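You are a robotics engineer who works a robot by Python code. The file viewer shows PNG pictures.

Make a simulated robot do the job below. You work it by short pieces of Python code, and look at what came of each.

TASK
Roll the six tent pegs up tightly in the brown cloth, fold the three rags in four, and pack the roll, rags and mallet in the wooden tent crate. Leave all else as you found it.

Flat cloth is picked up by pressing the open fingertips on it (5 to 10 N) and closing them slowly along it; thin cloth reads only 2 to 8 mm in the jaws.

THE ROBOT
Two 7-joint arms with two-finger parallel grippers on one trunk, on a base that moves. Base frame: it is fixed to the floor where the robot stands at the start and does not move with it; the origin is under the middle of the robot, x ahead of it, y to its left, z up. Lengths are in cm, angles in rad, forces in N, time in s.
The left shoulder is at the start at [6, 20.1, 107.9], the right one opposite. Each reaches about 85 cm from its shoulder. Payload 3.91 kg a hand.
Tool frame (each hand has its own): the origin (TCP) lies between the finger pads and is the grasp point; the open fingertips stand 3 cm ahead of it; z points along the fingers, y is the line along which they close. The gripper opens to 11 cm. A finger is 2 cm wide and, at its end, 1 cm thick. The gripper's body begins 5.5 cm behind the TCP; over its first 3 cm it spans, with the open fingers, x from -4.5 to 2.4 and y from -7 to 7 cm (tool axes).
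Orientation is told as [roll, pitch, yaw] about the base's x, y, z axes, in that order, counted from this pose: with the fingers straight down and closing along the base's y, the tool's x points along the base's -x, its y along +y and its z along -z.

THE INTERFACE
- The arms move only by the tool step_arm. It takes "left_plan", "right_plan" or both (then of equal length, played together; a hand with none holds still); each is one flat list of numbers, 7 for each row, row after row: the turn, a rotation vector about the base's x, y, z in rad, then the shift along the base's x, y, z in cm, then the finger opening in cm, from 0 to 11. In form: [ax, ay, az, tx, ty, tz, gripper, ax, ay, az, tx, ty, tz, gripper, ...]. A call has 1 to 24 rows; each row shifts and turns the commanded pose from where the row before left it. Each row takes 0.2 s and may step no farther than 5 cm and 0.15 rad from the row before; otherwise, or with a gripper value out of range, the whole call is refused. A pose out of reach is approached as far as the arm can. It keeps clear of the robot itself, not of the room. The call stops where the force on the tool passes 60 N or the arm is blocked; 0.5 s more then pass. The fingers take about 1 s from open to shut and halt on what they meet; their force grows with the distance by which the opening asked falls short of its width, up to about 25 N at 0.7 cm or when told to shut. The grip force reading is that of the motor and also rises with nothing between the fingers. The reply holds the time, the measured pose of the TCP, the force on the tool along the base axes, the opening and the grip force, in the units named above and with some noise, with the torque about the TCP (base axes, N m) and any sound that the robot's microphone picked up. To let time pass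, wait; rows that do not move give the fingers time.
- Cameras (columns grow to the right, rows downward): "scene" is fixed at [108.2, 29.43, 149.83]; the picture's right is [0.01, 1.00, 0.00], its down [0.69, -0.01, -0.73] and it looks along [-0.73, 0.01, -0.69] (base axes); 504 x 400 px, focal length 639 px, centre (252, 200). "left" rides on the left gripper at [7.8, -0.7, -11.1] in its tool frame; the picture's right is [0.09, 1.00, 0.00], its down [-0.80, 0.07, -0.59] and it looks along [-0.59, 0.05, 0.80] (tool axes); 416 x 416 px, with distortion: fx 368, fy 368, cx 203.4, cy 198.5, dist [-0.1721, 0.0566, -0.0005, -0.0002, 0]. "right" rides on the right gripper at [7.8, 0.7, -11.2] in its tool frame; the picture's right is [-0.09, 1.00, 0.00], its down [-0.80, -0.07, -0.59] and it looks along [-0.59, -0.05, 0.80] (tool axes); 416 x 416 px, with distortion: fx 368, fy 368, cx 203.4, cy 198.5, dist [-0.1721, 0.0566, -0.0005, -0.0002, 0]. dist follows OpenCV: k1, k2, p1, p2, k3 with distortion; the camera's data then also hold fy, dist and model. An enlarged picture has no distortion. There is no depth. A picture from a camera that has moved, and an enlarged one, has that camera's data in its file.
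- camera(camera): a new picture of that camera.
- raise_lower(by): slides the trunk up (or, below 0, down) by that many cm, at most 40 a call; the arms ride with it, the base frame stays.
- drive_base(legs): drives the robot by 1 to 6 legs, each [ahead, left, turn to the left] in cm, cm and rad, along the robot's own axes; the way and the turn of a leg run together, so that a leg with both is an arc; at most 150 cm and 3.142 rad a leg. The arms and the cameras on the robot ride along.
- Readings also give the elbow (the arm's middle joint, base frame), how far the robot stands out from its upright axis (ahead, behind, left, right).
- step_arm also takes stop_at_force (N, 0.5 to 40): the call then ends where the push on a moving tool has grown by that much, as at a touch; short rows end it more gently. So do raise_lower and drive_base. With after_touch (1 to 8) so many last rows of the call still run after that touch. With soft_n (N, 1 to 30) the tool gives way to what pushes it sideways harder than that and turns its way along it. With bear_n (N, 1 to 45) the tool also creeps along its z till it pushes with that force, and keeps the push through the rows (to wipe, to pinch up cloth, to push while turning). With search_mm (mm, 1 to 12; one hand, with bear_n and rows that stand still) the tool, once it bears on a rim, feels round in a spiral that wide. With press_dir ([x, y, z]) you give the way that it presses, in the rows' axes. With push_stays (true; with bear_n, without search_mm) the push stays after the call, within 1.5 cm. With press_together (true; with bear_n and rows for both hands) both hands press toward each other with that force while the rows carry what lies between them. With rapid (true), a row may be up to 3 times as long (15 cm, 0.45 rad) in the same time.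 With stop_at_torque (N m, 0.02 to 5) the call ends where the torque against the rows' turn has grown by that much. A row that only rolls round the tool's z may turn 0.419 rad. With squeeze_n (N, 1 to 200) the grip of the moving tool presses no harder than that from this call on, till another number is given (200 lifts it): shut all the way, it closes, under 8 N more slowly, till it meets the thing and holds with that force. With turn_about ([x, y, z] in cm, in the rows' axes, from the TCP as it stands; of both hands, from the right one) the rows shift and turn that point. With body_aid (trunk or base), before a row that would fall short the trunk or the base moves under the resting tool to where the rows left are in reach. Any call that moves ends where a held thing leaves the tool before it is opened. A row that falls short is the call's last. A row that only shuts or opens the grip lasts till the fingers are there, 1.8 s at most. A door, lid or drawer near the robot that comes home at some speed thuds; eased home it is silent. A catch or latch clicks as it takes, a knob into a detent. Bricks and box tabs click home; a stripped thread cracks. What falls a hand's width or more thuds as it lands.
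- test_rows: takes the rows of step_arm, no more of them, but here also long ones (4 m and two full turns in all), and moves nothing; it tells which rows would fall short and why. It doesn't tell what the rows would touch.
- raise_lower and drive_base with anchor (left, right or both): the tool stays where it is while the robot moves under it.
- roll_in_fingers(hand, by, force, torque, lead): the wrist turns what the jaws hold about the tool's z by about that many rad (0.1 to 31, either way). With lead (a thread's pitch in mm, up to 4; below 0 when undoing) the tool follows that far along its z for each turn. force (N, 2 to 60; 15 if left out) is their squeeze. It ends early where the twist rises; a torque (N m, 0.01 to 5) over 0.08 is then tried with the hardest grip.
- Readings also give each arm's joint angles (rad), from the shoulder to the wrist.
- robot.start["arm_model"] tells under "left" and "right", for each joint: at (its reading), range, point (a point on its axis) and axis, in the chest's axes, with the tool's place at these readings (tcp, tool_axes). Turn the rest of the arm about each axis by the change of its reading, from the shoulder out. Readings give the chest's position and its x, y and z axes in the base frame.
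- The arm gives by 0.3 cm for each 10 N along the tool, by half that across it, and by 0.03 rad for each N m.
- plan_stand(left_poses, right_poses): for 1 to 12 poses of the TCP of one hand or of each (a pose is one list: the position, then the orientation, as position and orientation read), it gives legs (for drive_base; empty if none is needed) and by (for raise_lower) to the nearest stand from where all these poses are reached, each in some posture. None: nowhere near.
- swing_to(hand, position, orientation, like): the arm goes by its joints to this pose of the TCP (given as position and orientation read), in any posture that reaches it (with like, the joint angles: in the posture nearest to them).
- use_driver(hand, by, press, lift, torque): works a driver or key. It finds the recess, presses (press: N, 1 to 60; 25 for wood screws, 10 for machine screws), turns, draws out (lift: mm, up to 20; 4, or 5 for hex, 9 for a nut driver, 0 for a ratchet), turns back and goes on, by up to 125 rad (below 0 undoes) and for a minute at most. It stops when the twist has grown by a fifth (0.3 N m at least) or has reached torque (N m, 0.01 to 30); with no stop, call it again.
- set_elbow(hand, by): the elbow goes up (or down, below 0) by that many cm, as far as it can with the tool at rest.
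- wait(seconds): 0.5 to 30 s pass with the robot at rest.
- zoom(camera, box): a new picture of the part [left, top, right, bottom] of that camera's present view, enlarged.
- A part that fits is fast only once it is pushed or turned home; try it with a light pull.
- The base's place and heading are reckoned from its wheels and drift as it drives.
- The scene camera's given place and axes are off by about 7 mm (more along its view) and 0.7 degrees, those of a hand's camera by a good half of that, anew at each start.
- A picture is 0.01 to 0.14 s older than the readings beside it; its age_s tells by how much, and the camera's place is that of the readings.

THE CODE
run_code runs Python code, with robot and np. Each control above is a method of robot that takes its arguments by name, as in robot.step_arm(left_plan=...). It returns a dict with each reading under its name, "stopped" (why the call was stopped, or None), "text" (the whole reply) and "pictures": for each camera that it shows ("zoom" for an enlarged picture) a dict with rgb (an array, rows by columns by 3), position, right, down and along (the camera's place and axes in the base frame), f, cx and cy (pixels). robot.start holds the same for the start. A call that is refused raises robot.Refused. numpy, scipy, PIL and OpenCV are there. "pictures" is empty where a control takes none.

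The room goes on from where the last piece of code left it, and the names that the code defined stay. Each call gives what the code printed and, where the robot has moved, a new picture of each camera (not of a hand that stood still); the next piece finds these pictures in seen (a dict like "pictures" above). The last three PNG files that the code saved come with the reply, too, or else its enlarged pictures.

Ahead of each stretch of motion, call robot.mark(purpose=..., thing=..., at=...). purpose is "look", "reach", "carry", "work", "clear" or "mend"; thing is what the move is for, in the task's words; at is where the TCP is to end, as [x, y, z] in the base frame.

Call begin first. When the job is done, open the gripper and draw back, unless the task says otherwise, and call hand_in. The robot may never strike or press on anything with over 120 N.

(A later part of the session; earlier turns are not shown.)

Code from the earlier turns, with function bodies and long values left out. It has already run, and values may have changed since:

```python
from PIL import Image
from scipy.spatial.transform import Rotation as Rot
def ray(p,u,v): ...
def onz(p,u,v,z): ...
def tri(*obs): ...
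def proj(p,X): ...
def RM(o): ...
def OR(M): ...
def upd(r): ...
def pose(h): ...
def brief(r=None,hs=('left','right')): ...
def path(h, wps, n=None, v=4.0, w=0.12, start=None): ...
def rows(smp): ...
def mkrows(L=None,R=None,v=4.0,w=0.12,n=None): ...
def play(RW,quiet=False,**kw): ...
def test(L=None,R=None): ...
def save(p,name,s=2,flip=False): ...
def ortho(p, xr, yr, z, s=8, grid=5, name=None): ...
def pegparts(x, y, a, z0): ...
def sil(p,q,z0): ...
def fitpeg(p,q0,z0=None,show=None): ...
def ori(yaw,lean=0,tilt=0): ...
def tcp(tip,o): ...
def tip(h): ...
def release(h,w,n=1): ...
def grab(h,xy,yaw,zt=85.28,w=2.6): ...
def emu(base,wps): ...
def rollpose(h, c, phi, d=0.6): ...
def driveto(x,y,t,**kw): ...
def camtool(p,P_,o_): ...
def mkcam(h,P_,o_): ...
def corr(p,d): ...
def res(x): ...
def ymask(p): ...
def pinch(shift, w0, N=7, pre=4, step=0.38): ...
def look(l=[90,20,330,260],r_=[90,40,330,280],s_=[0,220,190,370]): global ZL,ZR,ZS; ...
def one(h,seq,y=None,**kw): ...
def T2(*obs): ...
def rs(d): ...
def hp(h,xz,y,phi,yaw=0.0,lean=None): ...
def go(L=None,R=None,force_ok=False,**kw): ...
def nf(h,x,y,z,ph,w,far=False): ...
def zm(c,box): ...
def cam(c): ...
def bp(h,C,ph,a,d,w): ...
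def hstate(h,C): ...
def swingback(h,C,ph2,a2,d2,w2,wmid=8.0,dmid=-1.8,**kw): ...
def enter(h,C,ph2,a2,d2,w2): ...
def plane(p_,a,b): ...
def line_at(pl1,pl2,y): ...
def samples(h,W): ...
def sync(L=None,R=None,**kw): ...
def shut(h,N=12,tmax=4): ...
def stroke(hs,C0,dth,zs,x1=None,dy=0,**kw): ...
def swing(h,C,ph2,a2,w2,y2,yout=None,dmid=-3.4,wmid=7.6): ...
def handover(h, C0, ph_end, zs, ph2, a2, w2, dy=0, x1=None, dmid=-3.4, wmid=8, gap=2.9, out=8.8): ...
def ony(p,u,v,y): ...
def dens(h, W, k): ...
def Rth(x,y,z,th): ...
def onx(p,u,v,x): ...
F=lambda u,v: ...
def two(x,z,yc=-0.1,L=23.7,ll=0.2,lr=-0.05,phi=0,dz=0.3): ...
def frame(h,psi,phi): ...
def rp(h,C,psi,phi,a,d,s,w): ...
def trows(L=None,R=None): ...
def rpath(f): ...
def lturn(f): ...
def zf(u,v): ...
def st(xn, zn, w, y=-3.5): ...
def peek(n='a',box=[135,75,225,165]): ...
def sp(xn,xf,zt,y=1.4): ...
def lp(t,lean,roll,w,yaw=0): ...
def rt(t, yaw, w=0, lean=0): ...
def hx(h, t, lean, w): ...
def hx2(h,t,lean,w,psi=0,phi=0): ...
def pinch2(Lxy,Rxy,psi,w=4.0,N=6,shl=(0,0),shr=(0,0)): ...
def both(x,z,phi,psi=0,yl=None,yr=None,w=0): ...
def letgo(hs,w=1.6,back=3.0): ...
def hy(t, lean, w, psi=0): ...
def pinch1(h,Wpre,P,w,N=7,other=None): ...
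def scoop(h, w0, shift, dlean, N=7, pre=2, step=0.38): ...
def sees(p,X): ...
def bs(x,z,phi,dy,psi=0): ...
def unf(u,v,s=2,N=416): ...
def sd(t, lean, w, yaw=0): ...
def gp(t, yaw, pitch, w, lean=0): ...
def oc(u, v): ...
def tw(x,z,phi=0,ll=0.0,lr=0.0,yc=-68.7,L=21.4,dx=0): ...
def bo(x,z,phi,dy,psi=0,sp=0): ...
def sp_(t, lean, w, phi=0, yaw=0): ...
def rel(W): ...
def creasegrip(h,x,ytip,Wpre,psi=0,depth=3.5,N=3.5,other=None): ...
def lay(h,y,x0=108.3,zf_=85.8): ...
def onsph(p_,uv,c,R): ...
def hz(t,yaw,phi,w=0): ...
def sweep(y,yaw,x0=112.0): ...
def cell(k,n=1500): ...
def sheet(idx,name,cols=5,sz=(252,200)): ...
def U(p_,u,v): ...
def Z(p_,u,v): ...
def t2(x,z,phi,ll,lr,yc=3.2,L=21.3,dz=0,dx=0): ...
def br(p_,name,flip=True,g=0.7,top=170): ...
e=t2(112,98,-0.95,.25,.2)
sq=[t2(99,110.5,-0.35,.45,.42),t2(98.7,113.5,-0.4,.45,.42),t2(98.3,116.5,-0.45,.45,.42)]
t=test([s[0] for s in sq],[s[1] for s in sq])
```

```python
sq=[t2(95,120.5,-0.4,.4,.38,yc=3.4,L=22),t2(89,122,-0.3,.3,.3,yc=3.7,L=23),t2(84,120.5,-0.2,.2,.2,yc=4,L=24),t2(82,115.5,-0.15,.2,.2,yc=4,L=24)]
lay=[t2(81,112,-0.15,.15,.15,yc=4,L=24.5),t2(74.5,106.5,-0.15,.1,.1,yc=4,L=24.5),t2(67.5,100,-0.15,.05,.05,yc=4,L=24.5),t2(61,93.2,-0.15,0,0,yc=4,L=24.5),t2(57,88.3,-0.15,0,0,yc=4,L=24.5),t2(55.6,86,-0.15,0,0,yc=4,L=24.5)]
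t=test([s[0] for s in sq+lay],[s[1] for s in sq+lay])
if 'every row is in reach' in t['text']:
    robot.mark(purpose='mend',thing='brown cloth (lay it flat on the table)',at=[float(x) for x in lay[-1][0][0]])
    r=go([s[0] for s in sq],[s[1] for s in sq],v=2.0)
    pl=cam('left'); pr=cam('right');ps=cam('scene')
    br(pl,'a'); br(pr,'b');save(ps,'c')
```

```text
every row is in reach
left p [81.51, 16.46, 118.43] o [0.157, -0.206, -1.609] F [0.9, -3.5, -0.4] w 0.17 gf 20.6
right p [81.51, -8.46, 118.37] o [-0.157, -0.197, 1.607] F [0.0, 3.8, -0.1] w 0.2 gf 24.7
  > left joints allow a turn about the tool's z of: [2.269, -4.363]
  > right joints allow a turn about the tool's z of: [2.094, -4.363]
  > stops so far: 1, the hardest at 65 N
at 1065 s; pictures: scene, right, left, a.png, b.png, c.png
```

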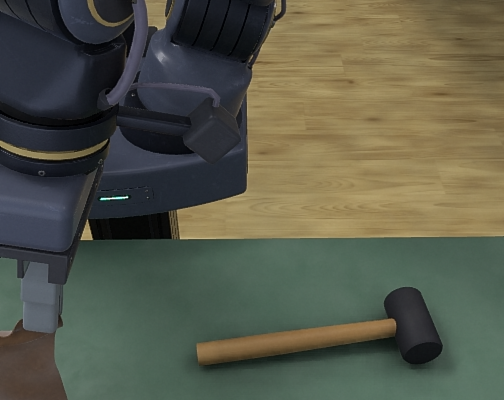

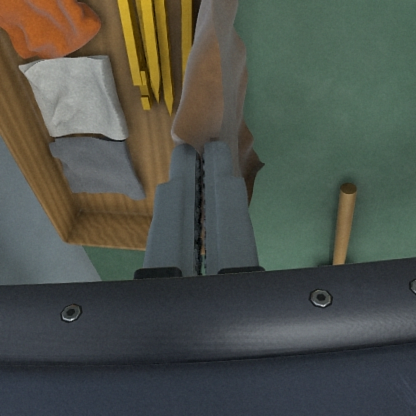

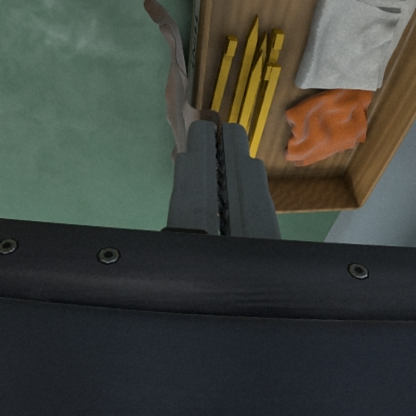

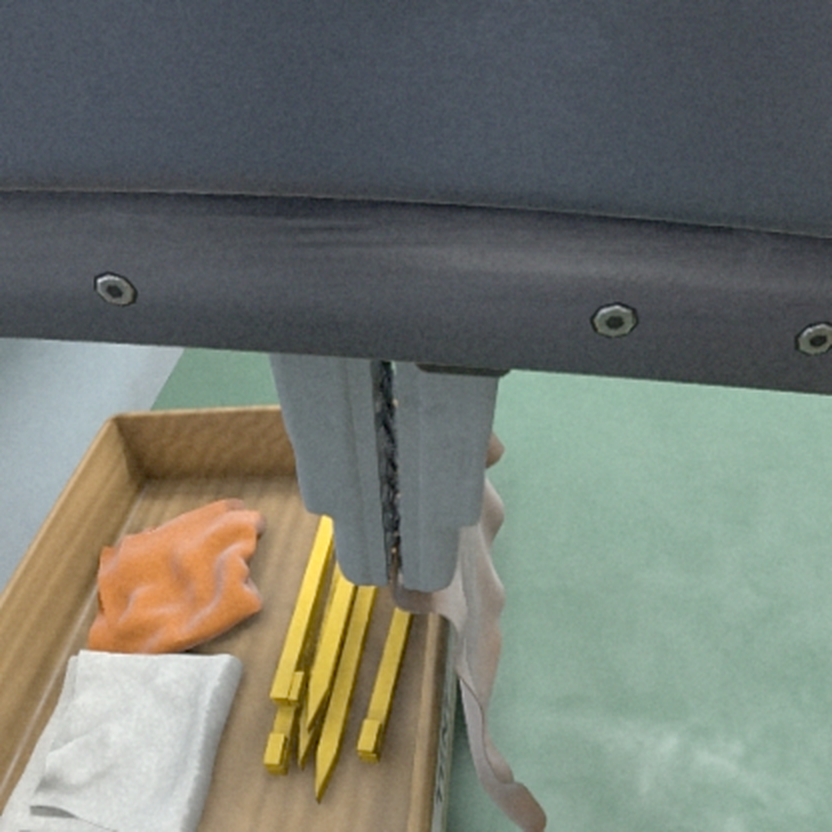

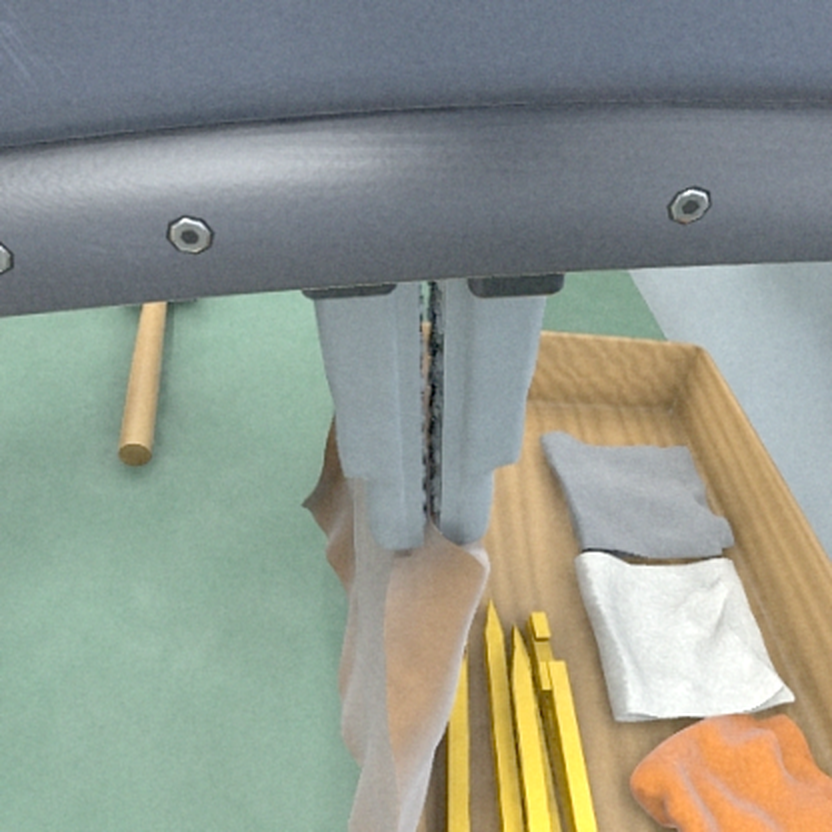

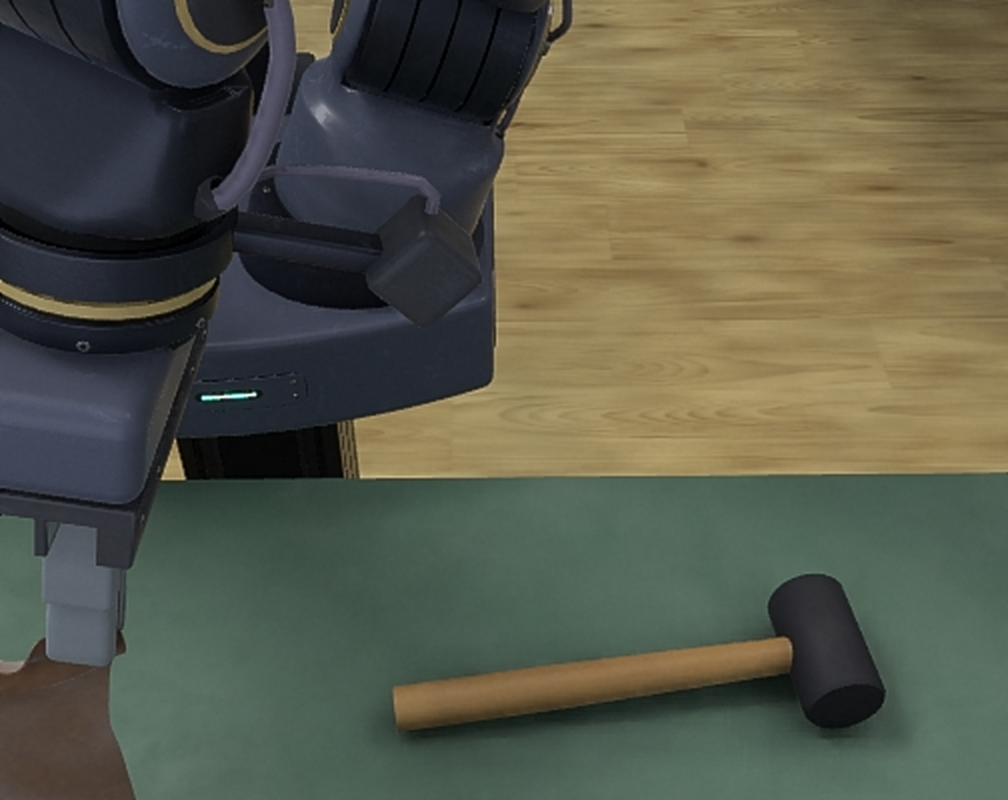

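```python
PL1,PR1=pl,pr
Lc=23.2
lay=[t2(81.3,113.5,-0.15,.18,.18,yc=4,L=Lc),t2(79.5,111,-0.15,.15,.15,yc=4,L=Lc),t2(74.3,106.3,-0.15,.1,.1,yc=4,L=Lc),t2(67.5,99.8,-0.15,.05,.05,yc=4,L=Lc),t2(61,93.0,-0.15,0,0,yc=4,L=Lc)]
r=go([s[0] for s in lay],[s[1] for s in lay],v=1.6)
pl=cam('left'); pr=cam('right');ps=cam('scene')
br(pl,'a'); br(pr,'b');save(ps,'c')
```

```text
left p [60.54, 15.72, 95.97] o [0.148, 0.003, -1.567] F [1.1, -3.7, 0.3] w 0.17 gf 20.5
right p [60.51, -7.78, 96.01] o [-0.145, 0.002, 1.569] F [0.0, 4.1, -0.3] w 0.2 gf 25.1
  > left joints allow a turn about the tool's z of: [3.142, -4.014]
  > right joints allow a turn about the tool's z of: [2.443, -4.538]
  > stops so far: 1, the hardest at 65 N
at 1070 s; pictures: scene, right, left, a.png, b.png, c.png
```

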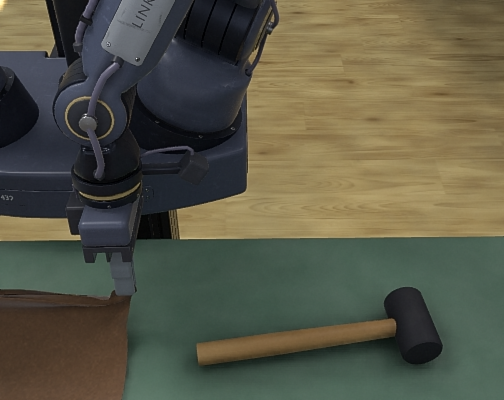

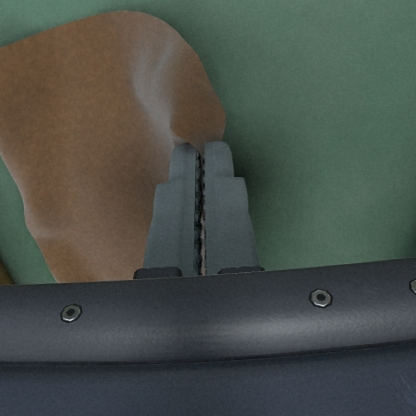

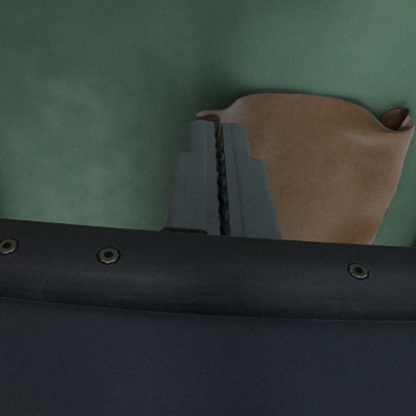

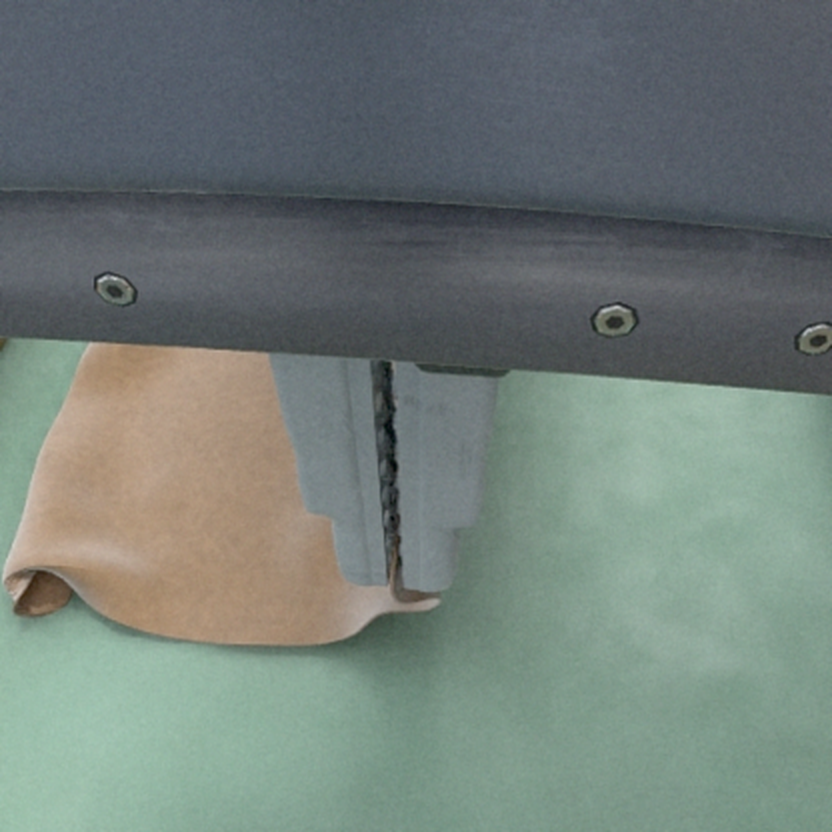

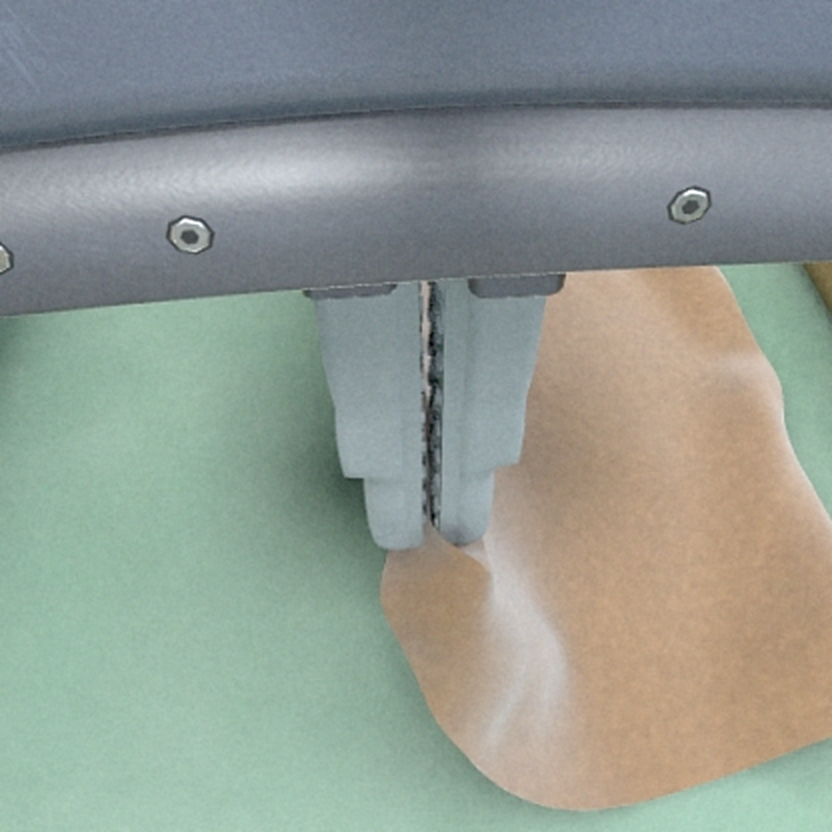

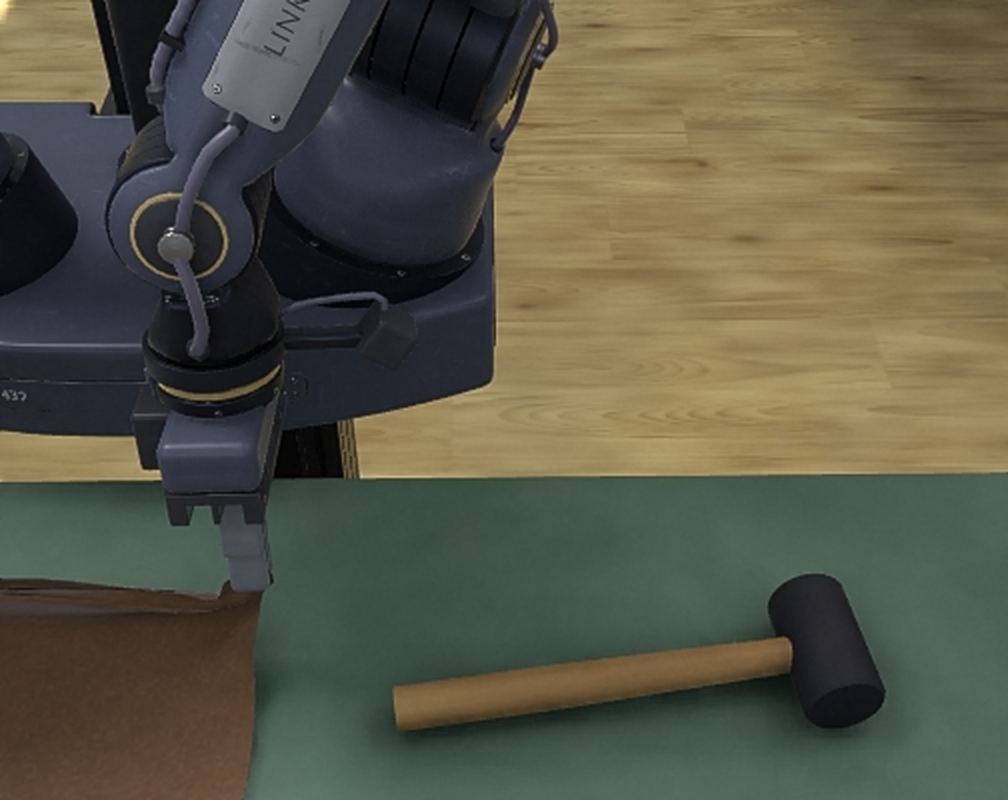

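```python
a=ortho(pl,(54,88),(-16,24),85.2,s=14,grid=2); b=ortho(pr,(54,88),(-16,24),85.2,s=14,grid=2)
im=Image.new('RGB',(a.size[0]*2,a.size[1])); im.paste(a,(0,0)); im.paste(b,(a.size[0],0)); im.save('o.png')
z=zm('left',[296,50,416,170]); br(z,'a')
```

```text
at 1070 s; pictures: o.png, a.png
```

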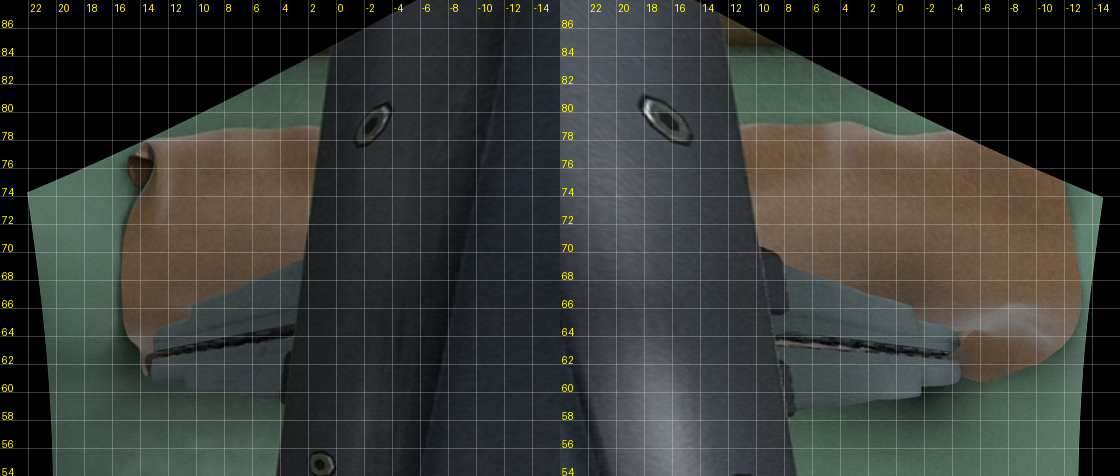

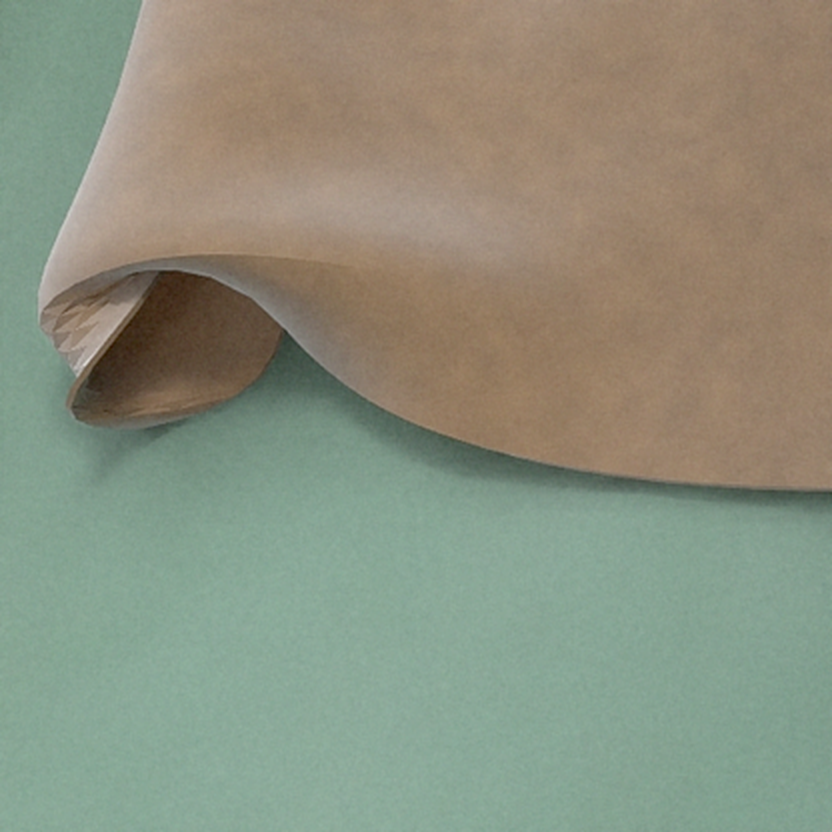

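```python
z=zm('right',[0,130,140,290]); br(z,'a')
z=zm('right',[0,0,140,150]); br(z,'b')
z=zm('scene',[0,260,160,400]); br(z,'c',) if False else save(z,'c')
```

```text
at 1070 s; pictures: a.png, b.png, c.png
```

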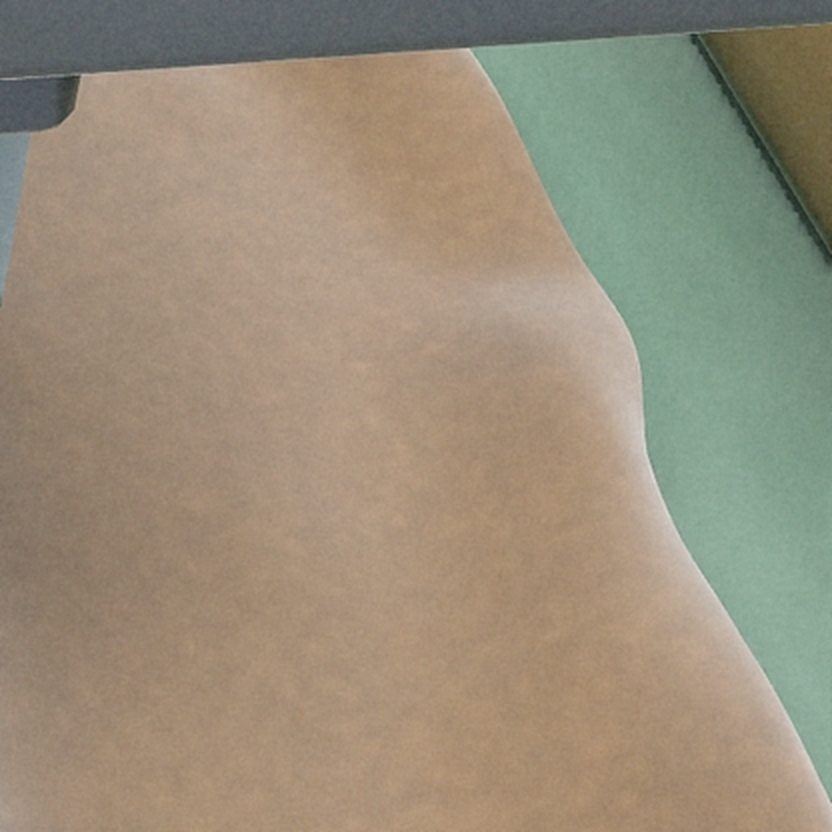

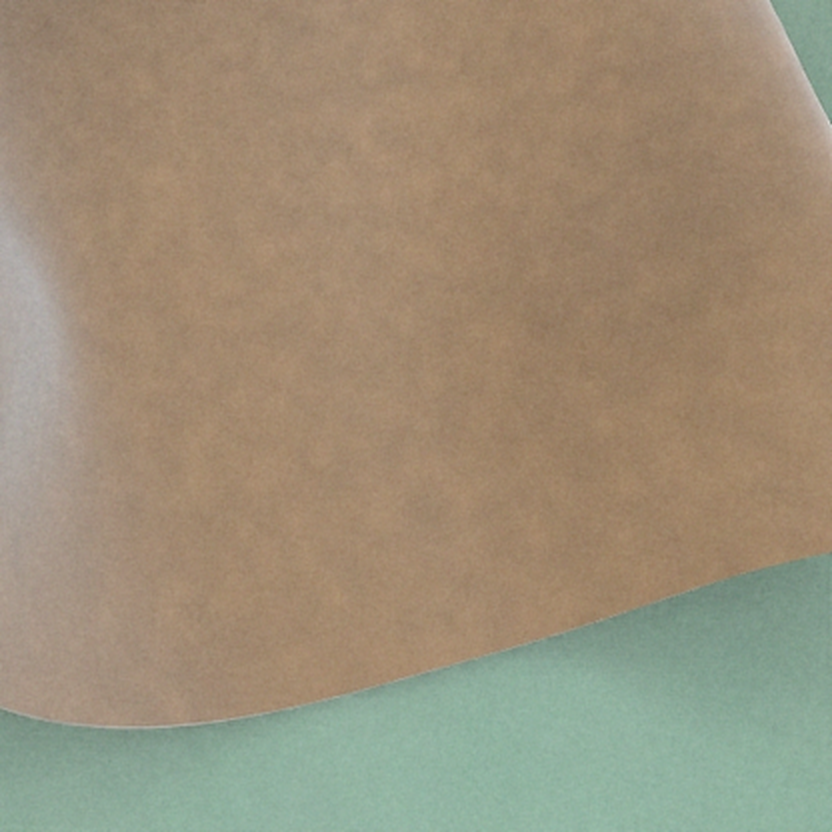

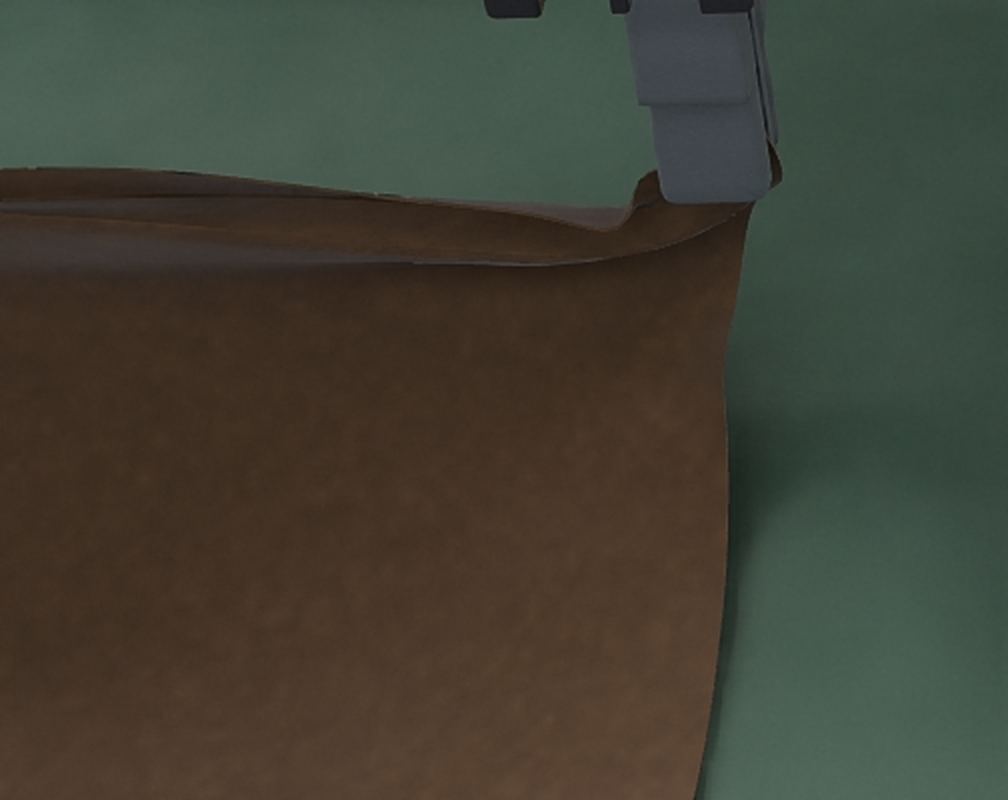

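```python
Lc=22.3
up=[t2(66,100,-0.15,.05,.05,yc=4,L=Lc),t2(73,108,-0.15,.1,.1,yc=4,L=Lc),t2(79,115,-0.15,.18,.18,yc=4,L=Lc),t2(82.5,118.3,-0.15,.22,.22,yc=4,L=Lc)]
r=go([s[0] for s in up],[s[1] for s in up],v=2.2)
pl=cam('left'); pr=cam('right');ps=cam('scene')
br(pl,'a'); br(pr,'b')
```

```text
left p [82.17, 15.86, 121.16] o [0.15, -0.208, -1.602] F [0.7, 0.5, -0.7] w 0.17 gf 21.2
right p [82.22, -7.78, 121.09] o [-0.157, -0.222, 1.604] F [-0.3, 0.3, 0.2] w 0.2 gf 25.7
  > left joints allow a turn about the tool's z of: [2.094, -4.363]
  > right joints allow a turn about the tool's z of: [1.92, -4.363]
  > stops so far: 1, the hardest at 65 N
at 1075 s; pictures: scene, right, left, a.png, b.png
```

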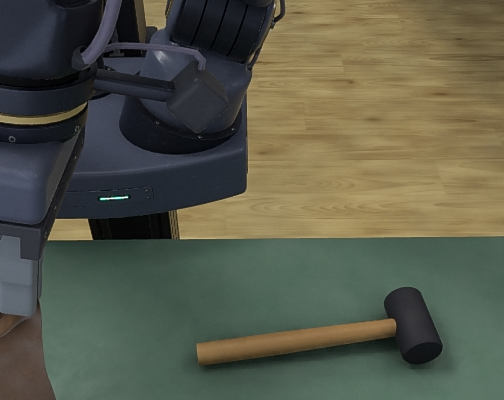

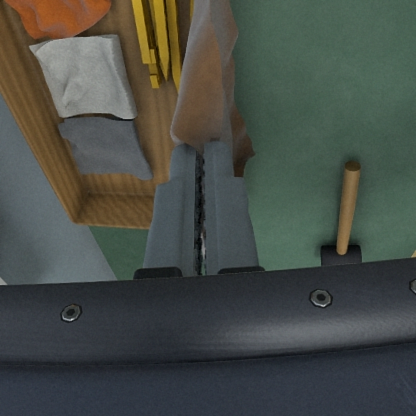

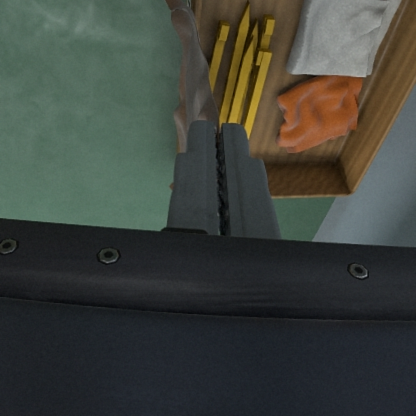

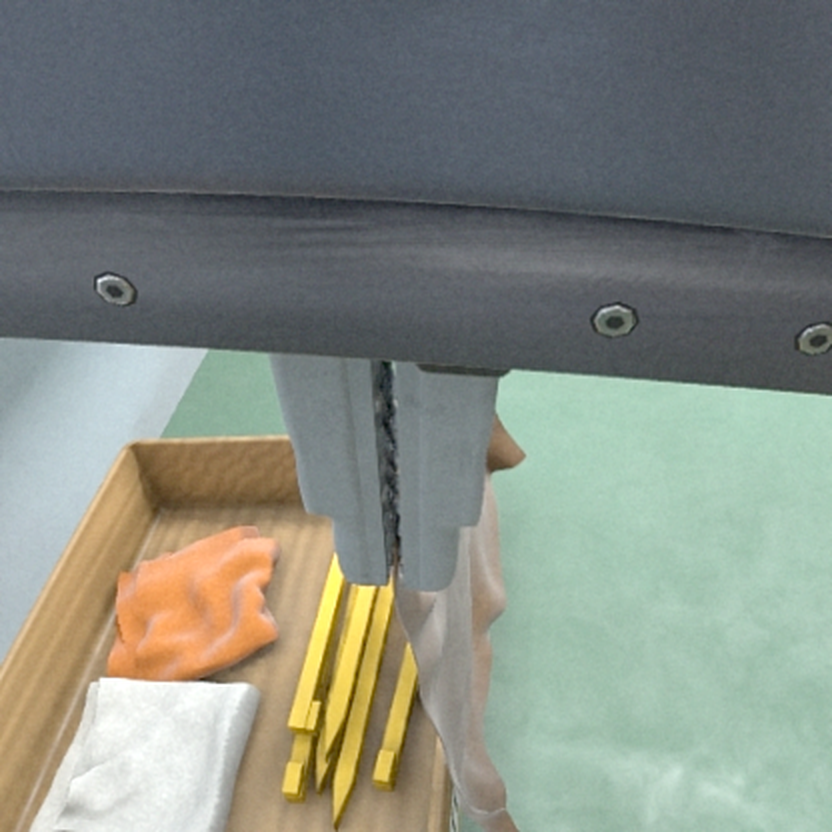

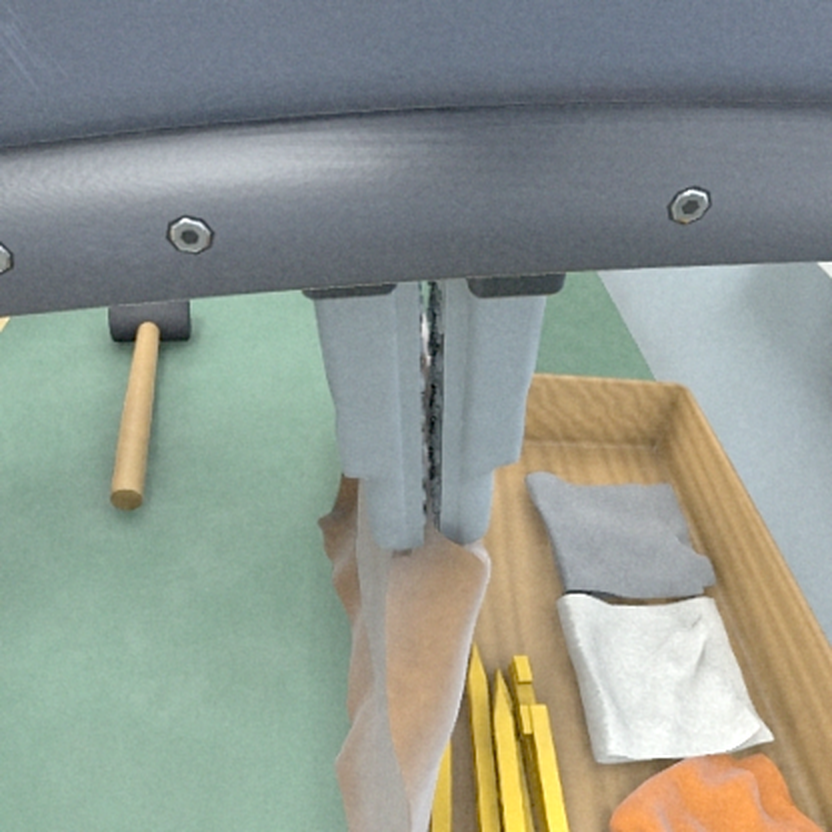

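```python
PL2,PR2=pl,pr
for z in (85.2,87,89,91):
    print(z,'+y corner',np.round(onz(pr,*unf(320,520),z),1),' -y corner',np.round(onz(pl,*unf(523,457),z),1), ' earlier +y',np.round(onz(PR1,*unf(303,505),z),1),np.round(onz(PL1,*unf(545,828),z),1))
```

```text
85.2 +y corner [81.2 23.2 85.2]  -y corner [ 80.2 -23.   85.2]  earlier +y [79.  20.1 85.2] [78.7 11.1 85.2]
87 +y corner [81.2 21.6 87. ]  -y corner [ 80.1 -21.   87. ]  earlier +y [79.  18.5 87. ] [78.7 11.8 87. ]
89 +y corner [81.1 19.7 89. ]  -y corner [ 80.1 -18.9  89. ]  earlier +y [79.  16.6 89. ] [78.7 12.5 89. ]
91 +y corner [81.1 17.8 91. ]  -y corner [ 80.1 -16.7  91. ]  earlier +y [79.1 14.8 91. ] [78.7 13.2 91. ]
at 1075 s; pictures: none, as the robot has not moved
```

```python
z1=zm('right',[195,100,295,200]); br(z1,'a',top=130)
z2=zm('left',[130,120,230,220]); br(z2,'b',top=130)
z3=zm('left',[130,0,240,110]); br(z3,'c',top=130)
```

```text
at 1077 s; pictures: a.png, b.png, c.png
```

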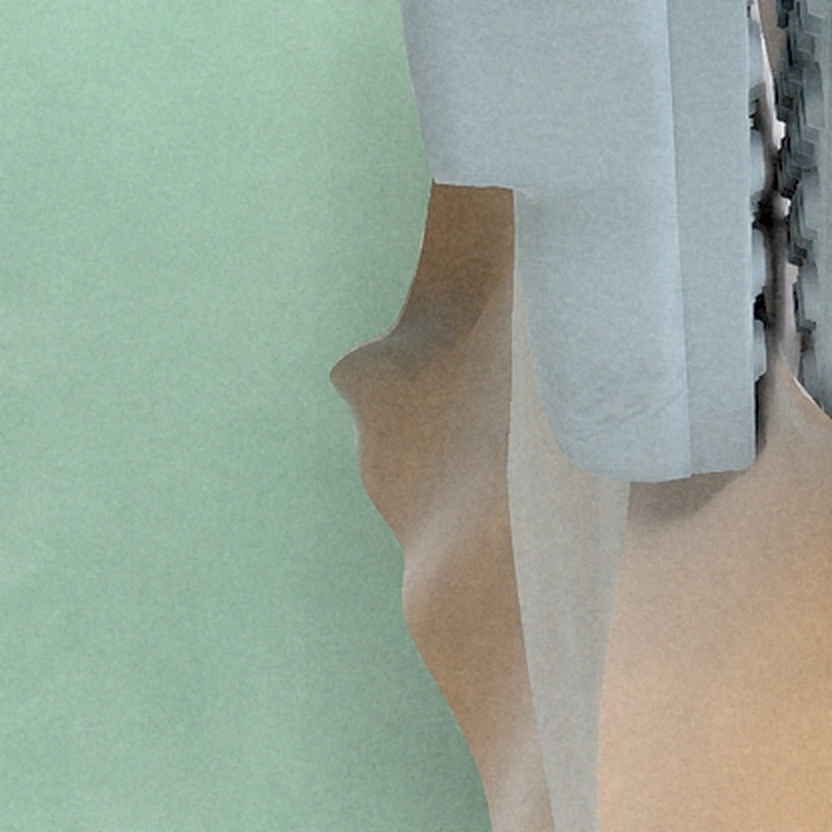

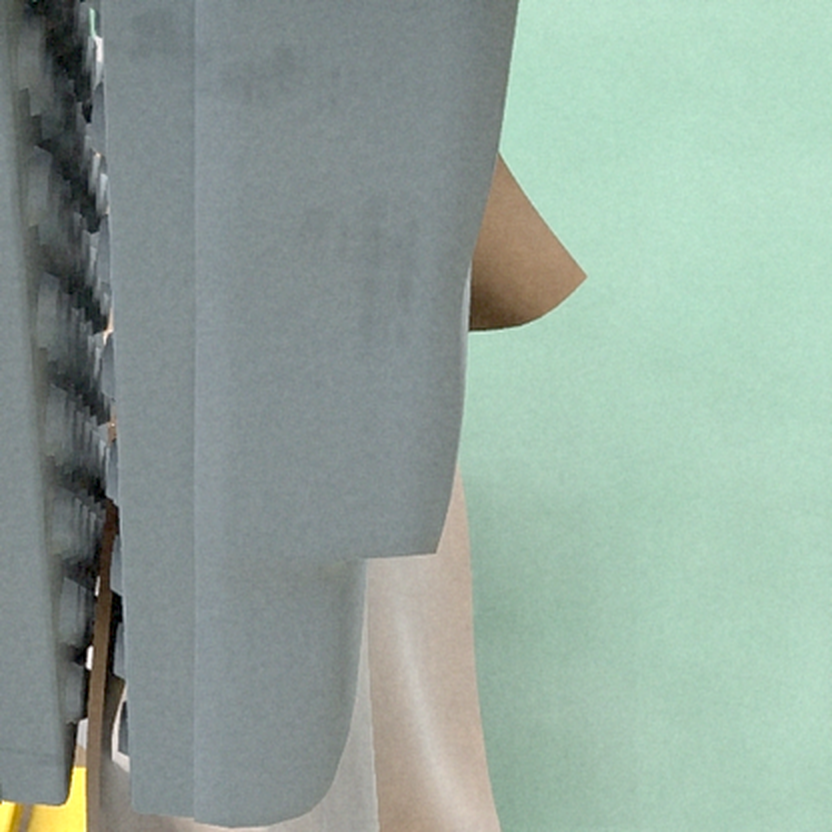

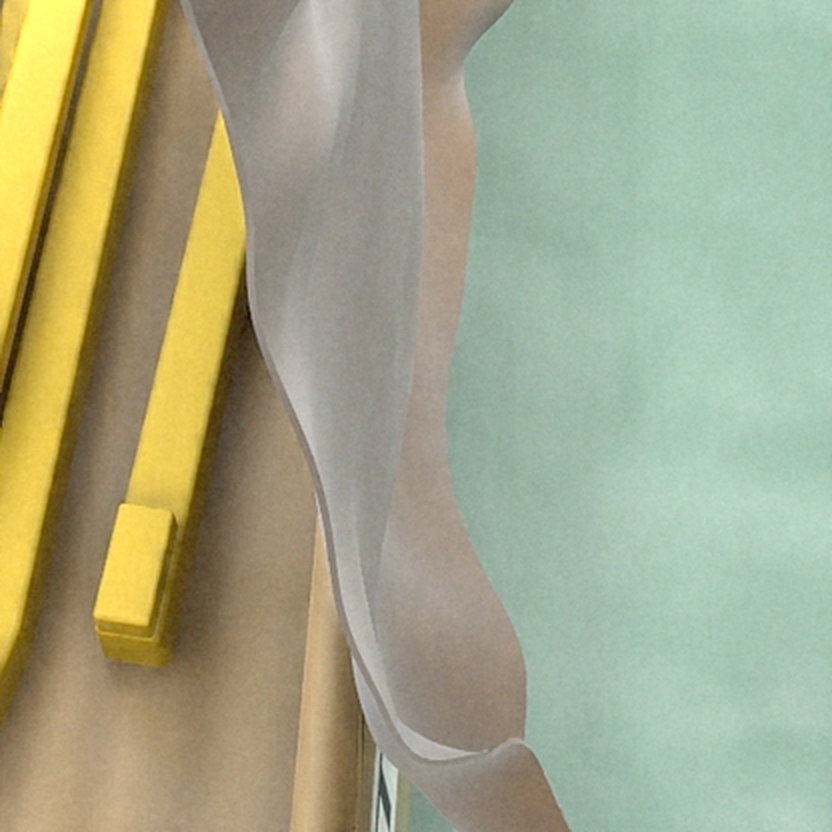

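```python
print(tri(U(pr,335,585),U(pl,505,795)))
print(tri(U(pr,336,765),U(pl,504,605)))
print(tri(U(pr,350,625),U(pl,486,740)))
print(pl['position'],pr['position'])
ps=zm('scene',[0,300,100,400]);save(ps,'c')
z3=zm('right',[190,0,300,110]); br(z3,'a',top=130)
```

```text
(array([81.638, 10.53 , 92.936]), [0.39, 0.39])
(array([81.691, -1.283, 93.059]), [0.27, 0.27])
(array([82.6  ,  7.518, 92.965]), [0.3, 0.3])
[ 79.677  25.606 130.449] [ 80.107 -18.186 129.646]
at 1077 s; pictures: c.png, a.png
```

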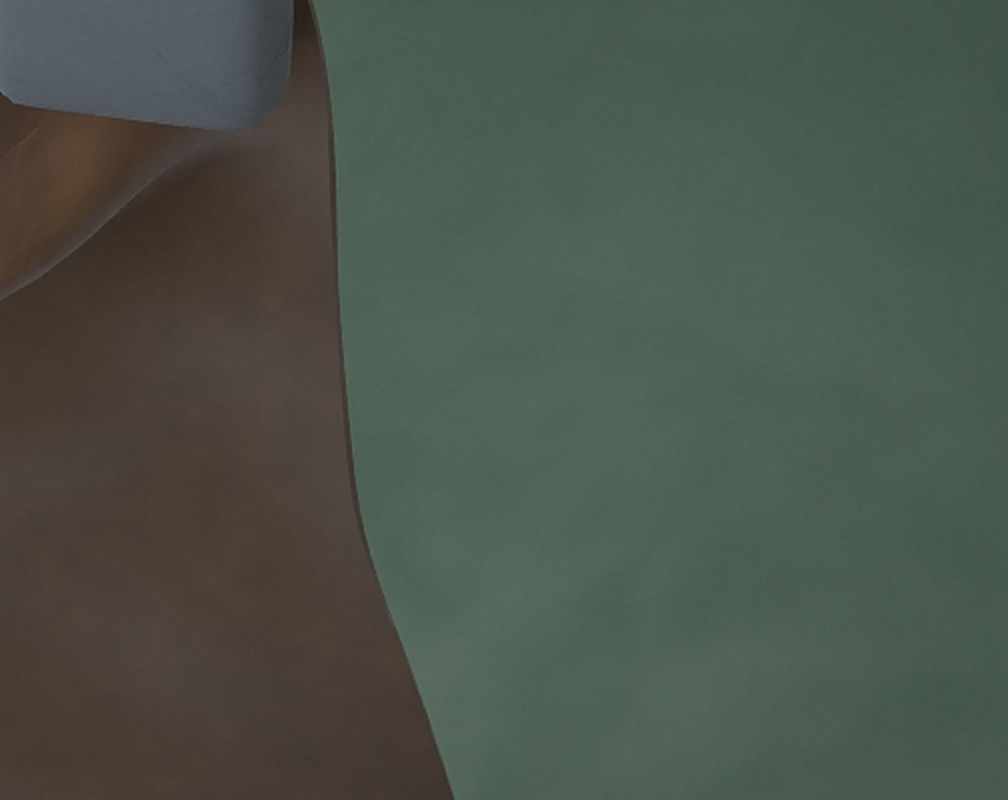

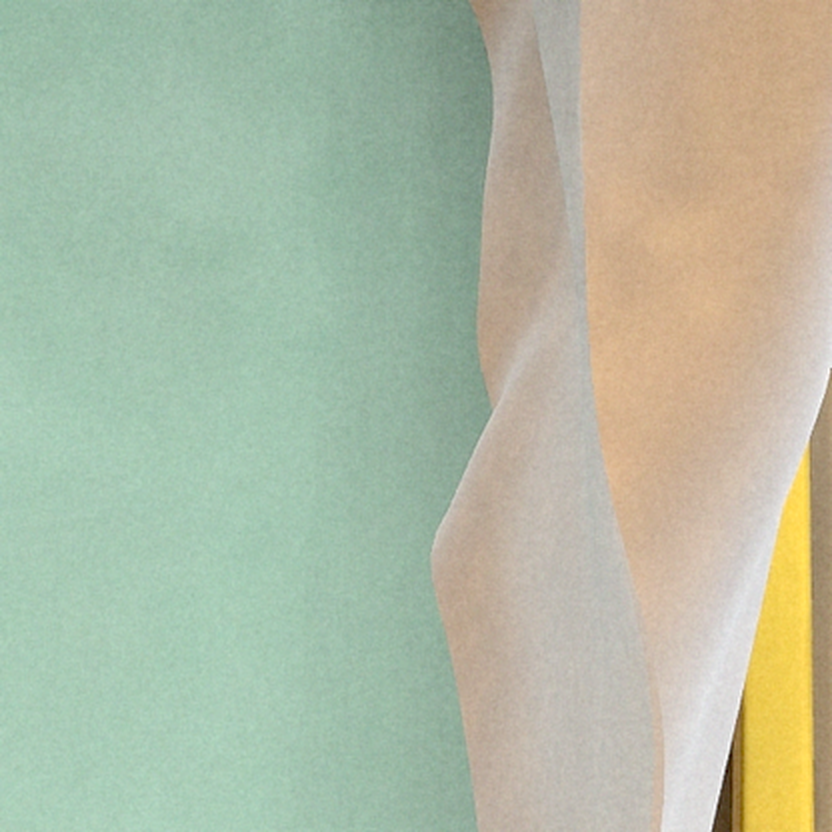

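```python
Lc=22.6
pre=[t2(72,116.5,-0.05,.15,.15,yc=4,L=Lc),t2(60,114.5,0.05,.1,.1,yc=4,L=Lc),t2(54.5,113,0.1,.1,.1,yc=4,L=Lc)]
lay=[t2(56.5,110.5,0.1,.1,.1,yc=4,L=Lc),t2(62,106.2,0.1,.08,.08,yc=4,L=Lc),t2(69,99.5,0.1,.05,.05,yc=4,L=Lc),t2(75.5,92.7,0.05,0,0,yc=4,L=Lc),t2(79.5,88,0,0,0,yc=4,L=Lc),t2(80.5,85.9,-0.05,0,0,yc=4,L=Lc)]
t=test([s[0] for s in pre+lay],[s[1] for s in pre+lay])
if 'every row is in reach' in t['text']:
    robot.mark(purpose='mend',thing='brown cloth (lay it flat on the table)',at=[float(x) for x in lay[-1][0][0]])
    r=go([s[0] for s in pre],[s[1] for s in pre],v=2.2)
    pl=cam('left'); pr=cam('right');ps=cam('scene')
    br(pl,'a'); br(pr,'b');z=zm('scene',[0,150,250,350]);save(z,'c')
```

```text
every row is in reach
left p [54.81, 15.66, 115.97] o [-0.098, -0.103, -1.56] F [0.4, 0.4, -0.2] w 0.17 gf 21.3
right p [54.82, -7.55, 115.93] o [0.105, -0.098, 1.566] F [0.2, 0.4, -0.2] w 0.2 gf 25.0
  > left joints allow a turn about the tool's z of: [2.094, -3.84]
  > right joints allow a turn about the tool's z of: [1.222, 0.0]
  > stops so far: 1, the hardest at 65 N
at 1082 s; pictures: scene, right, left, a.png, b.png, c.png
```

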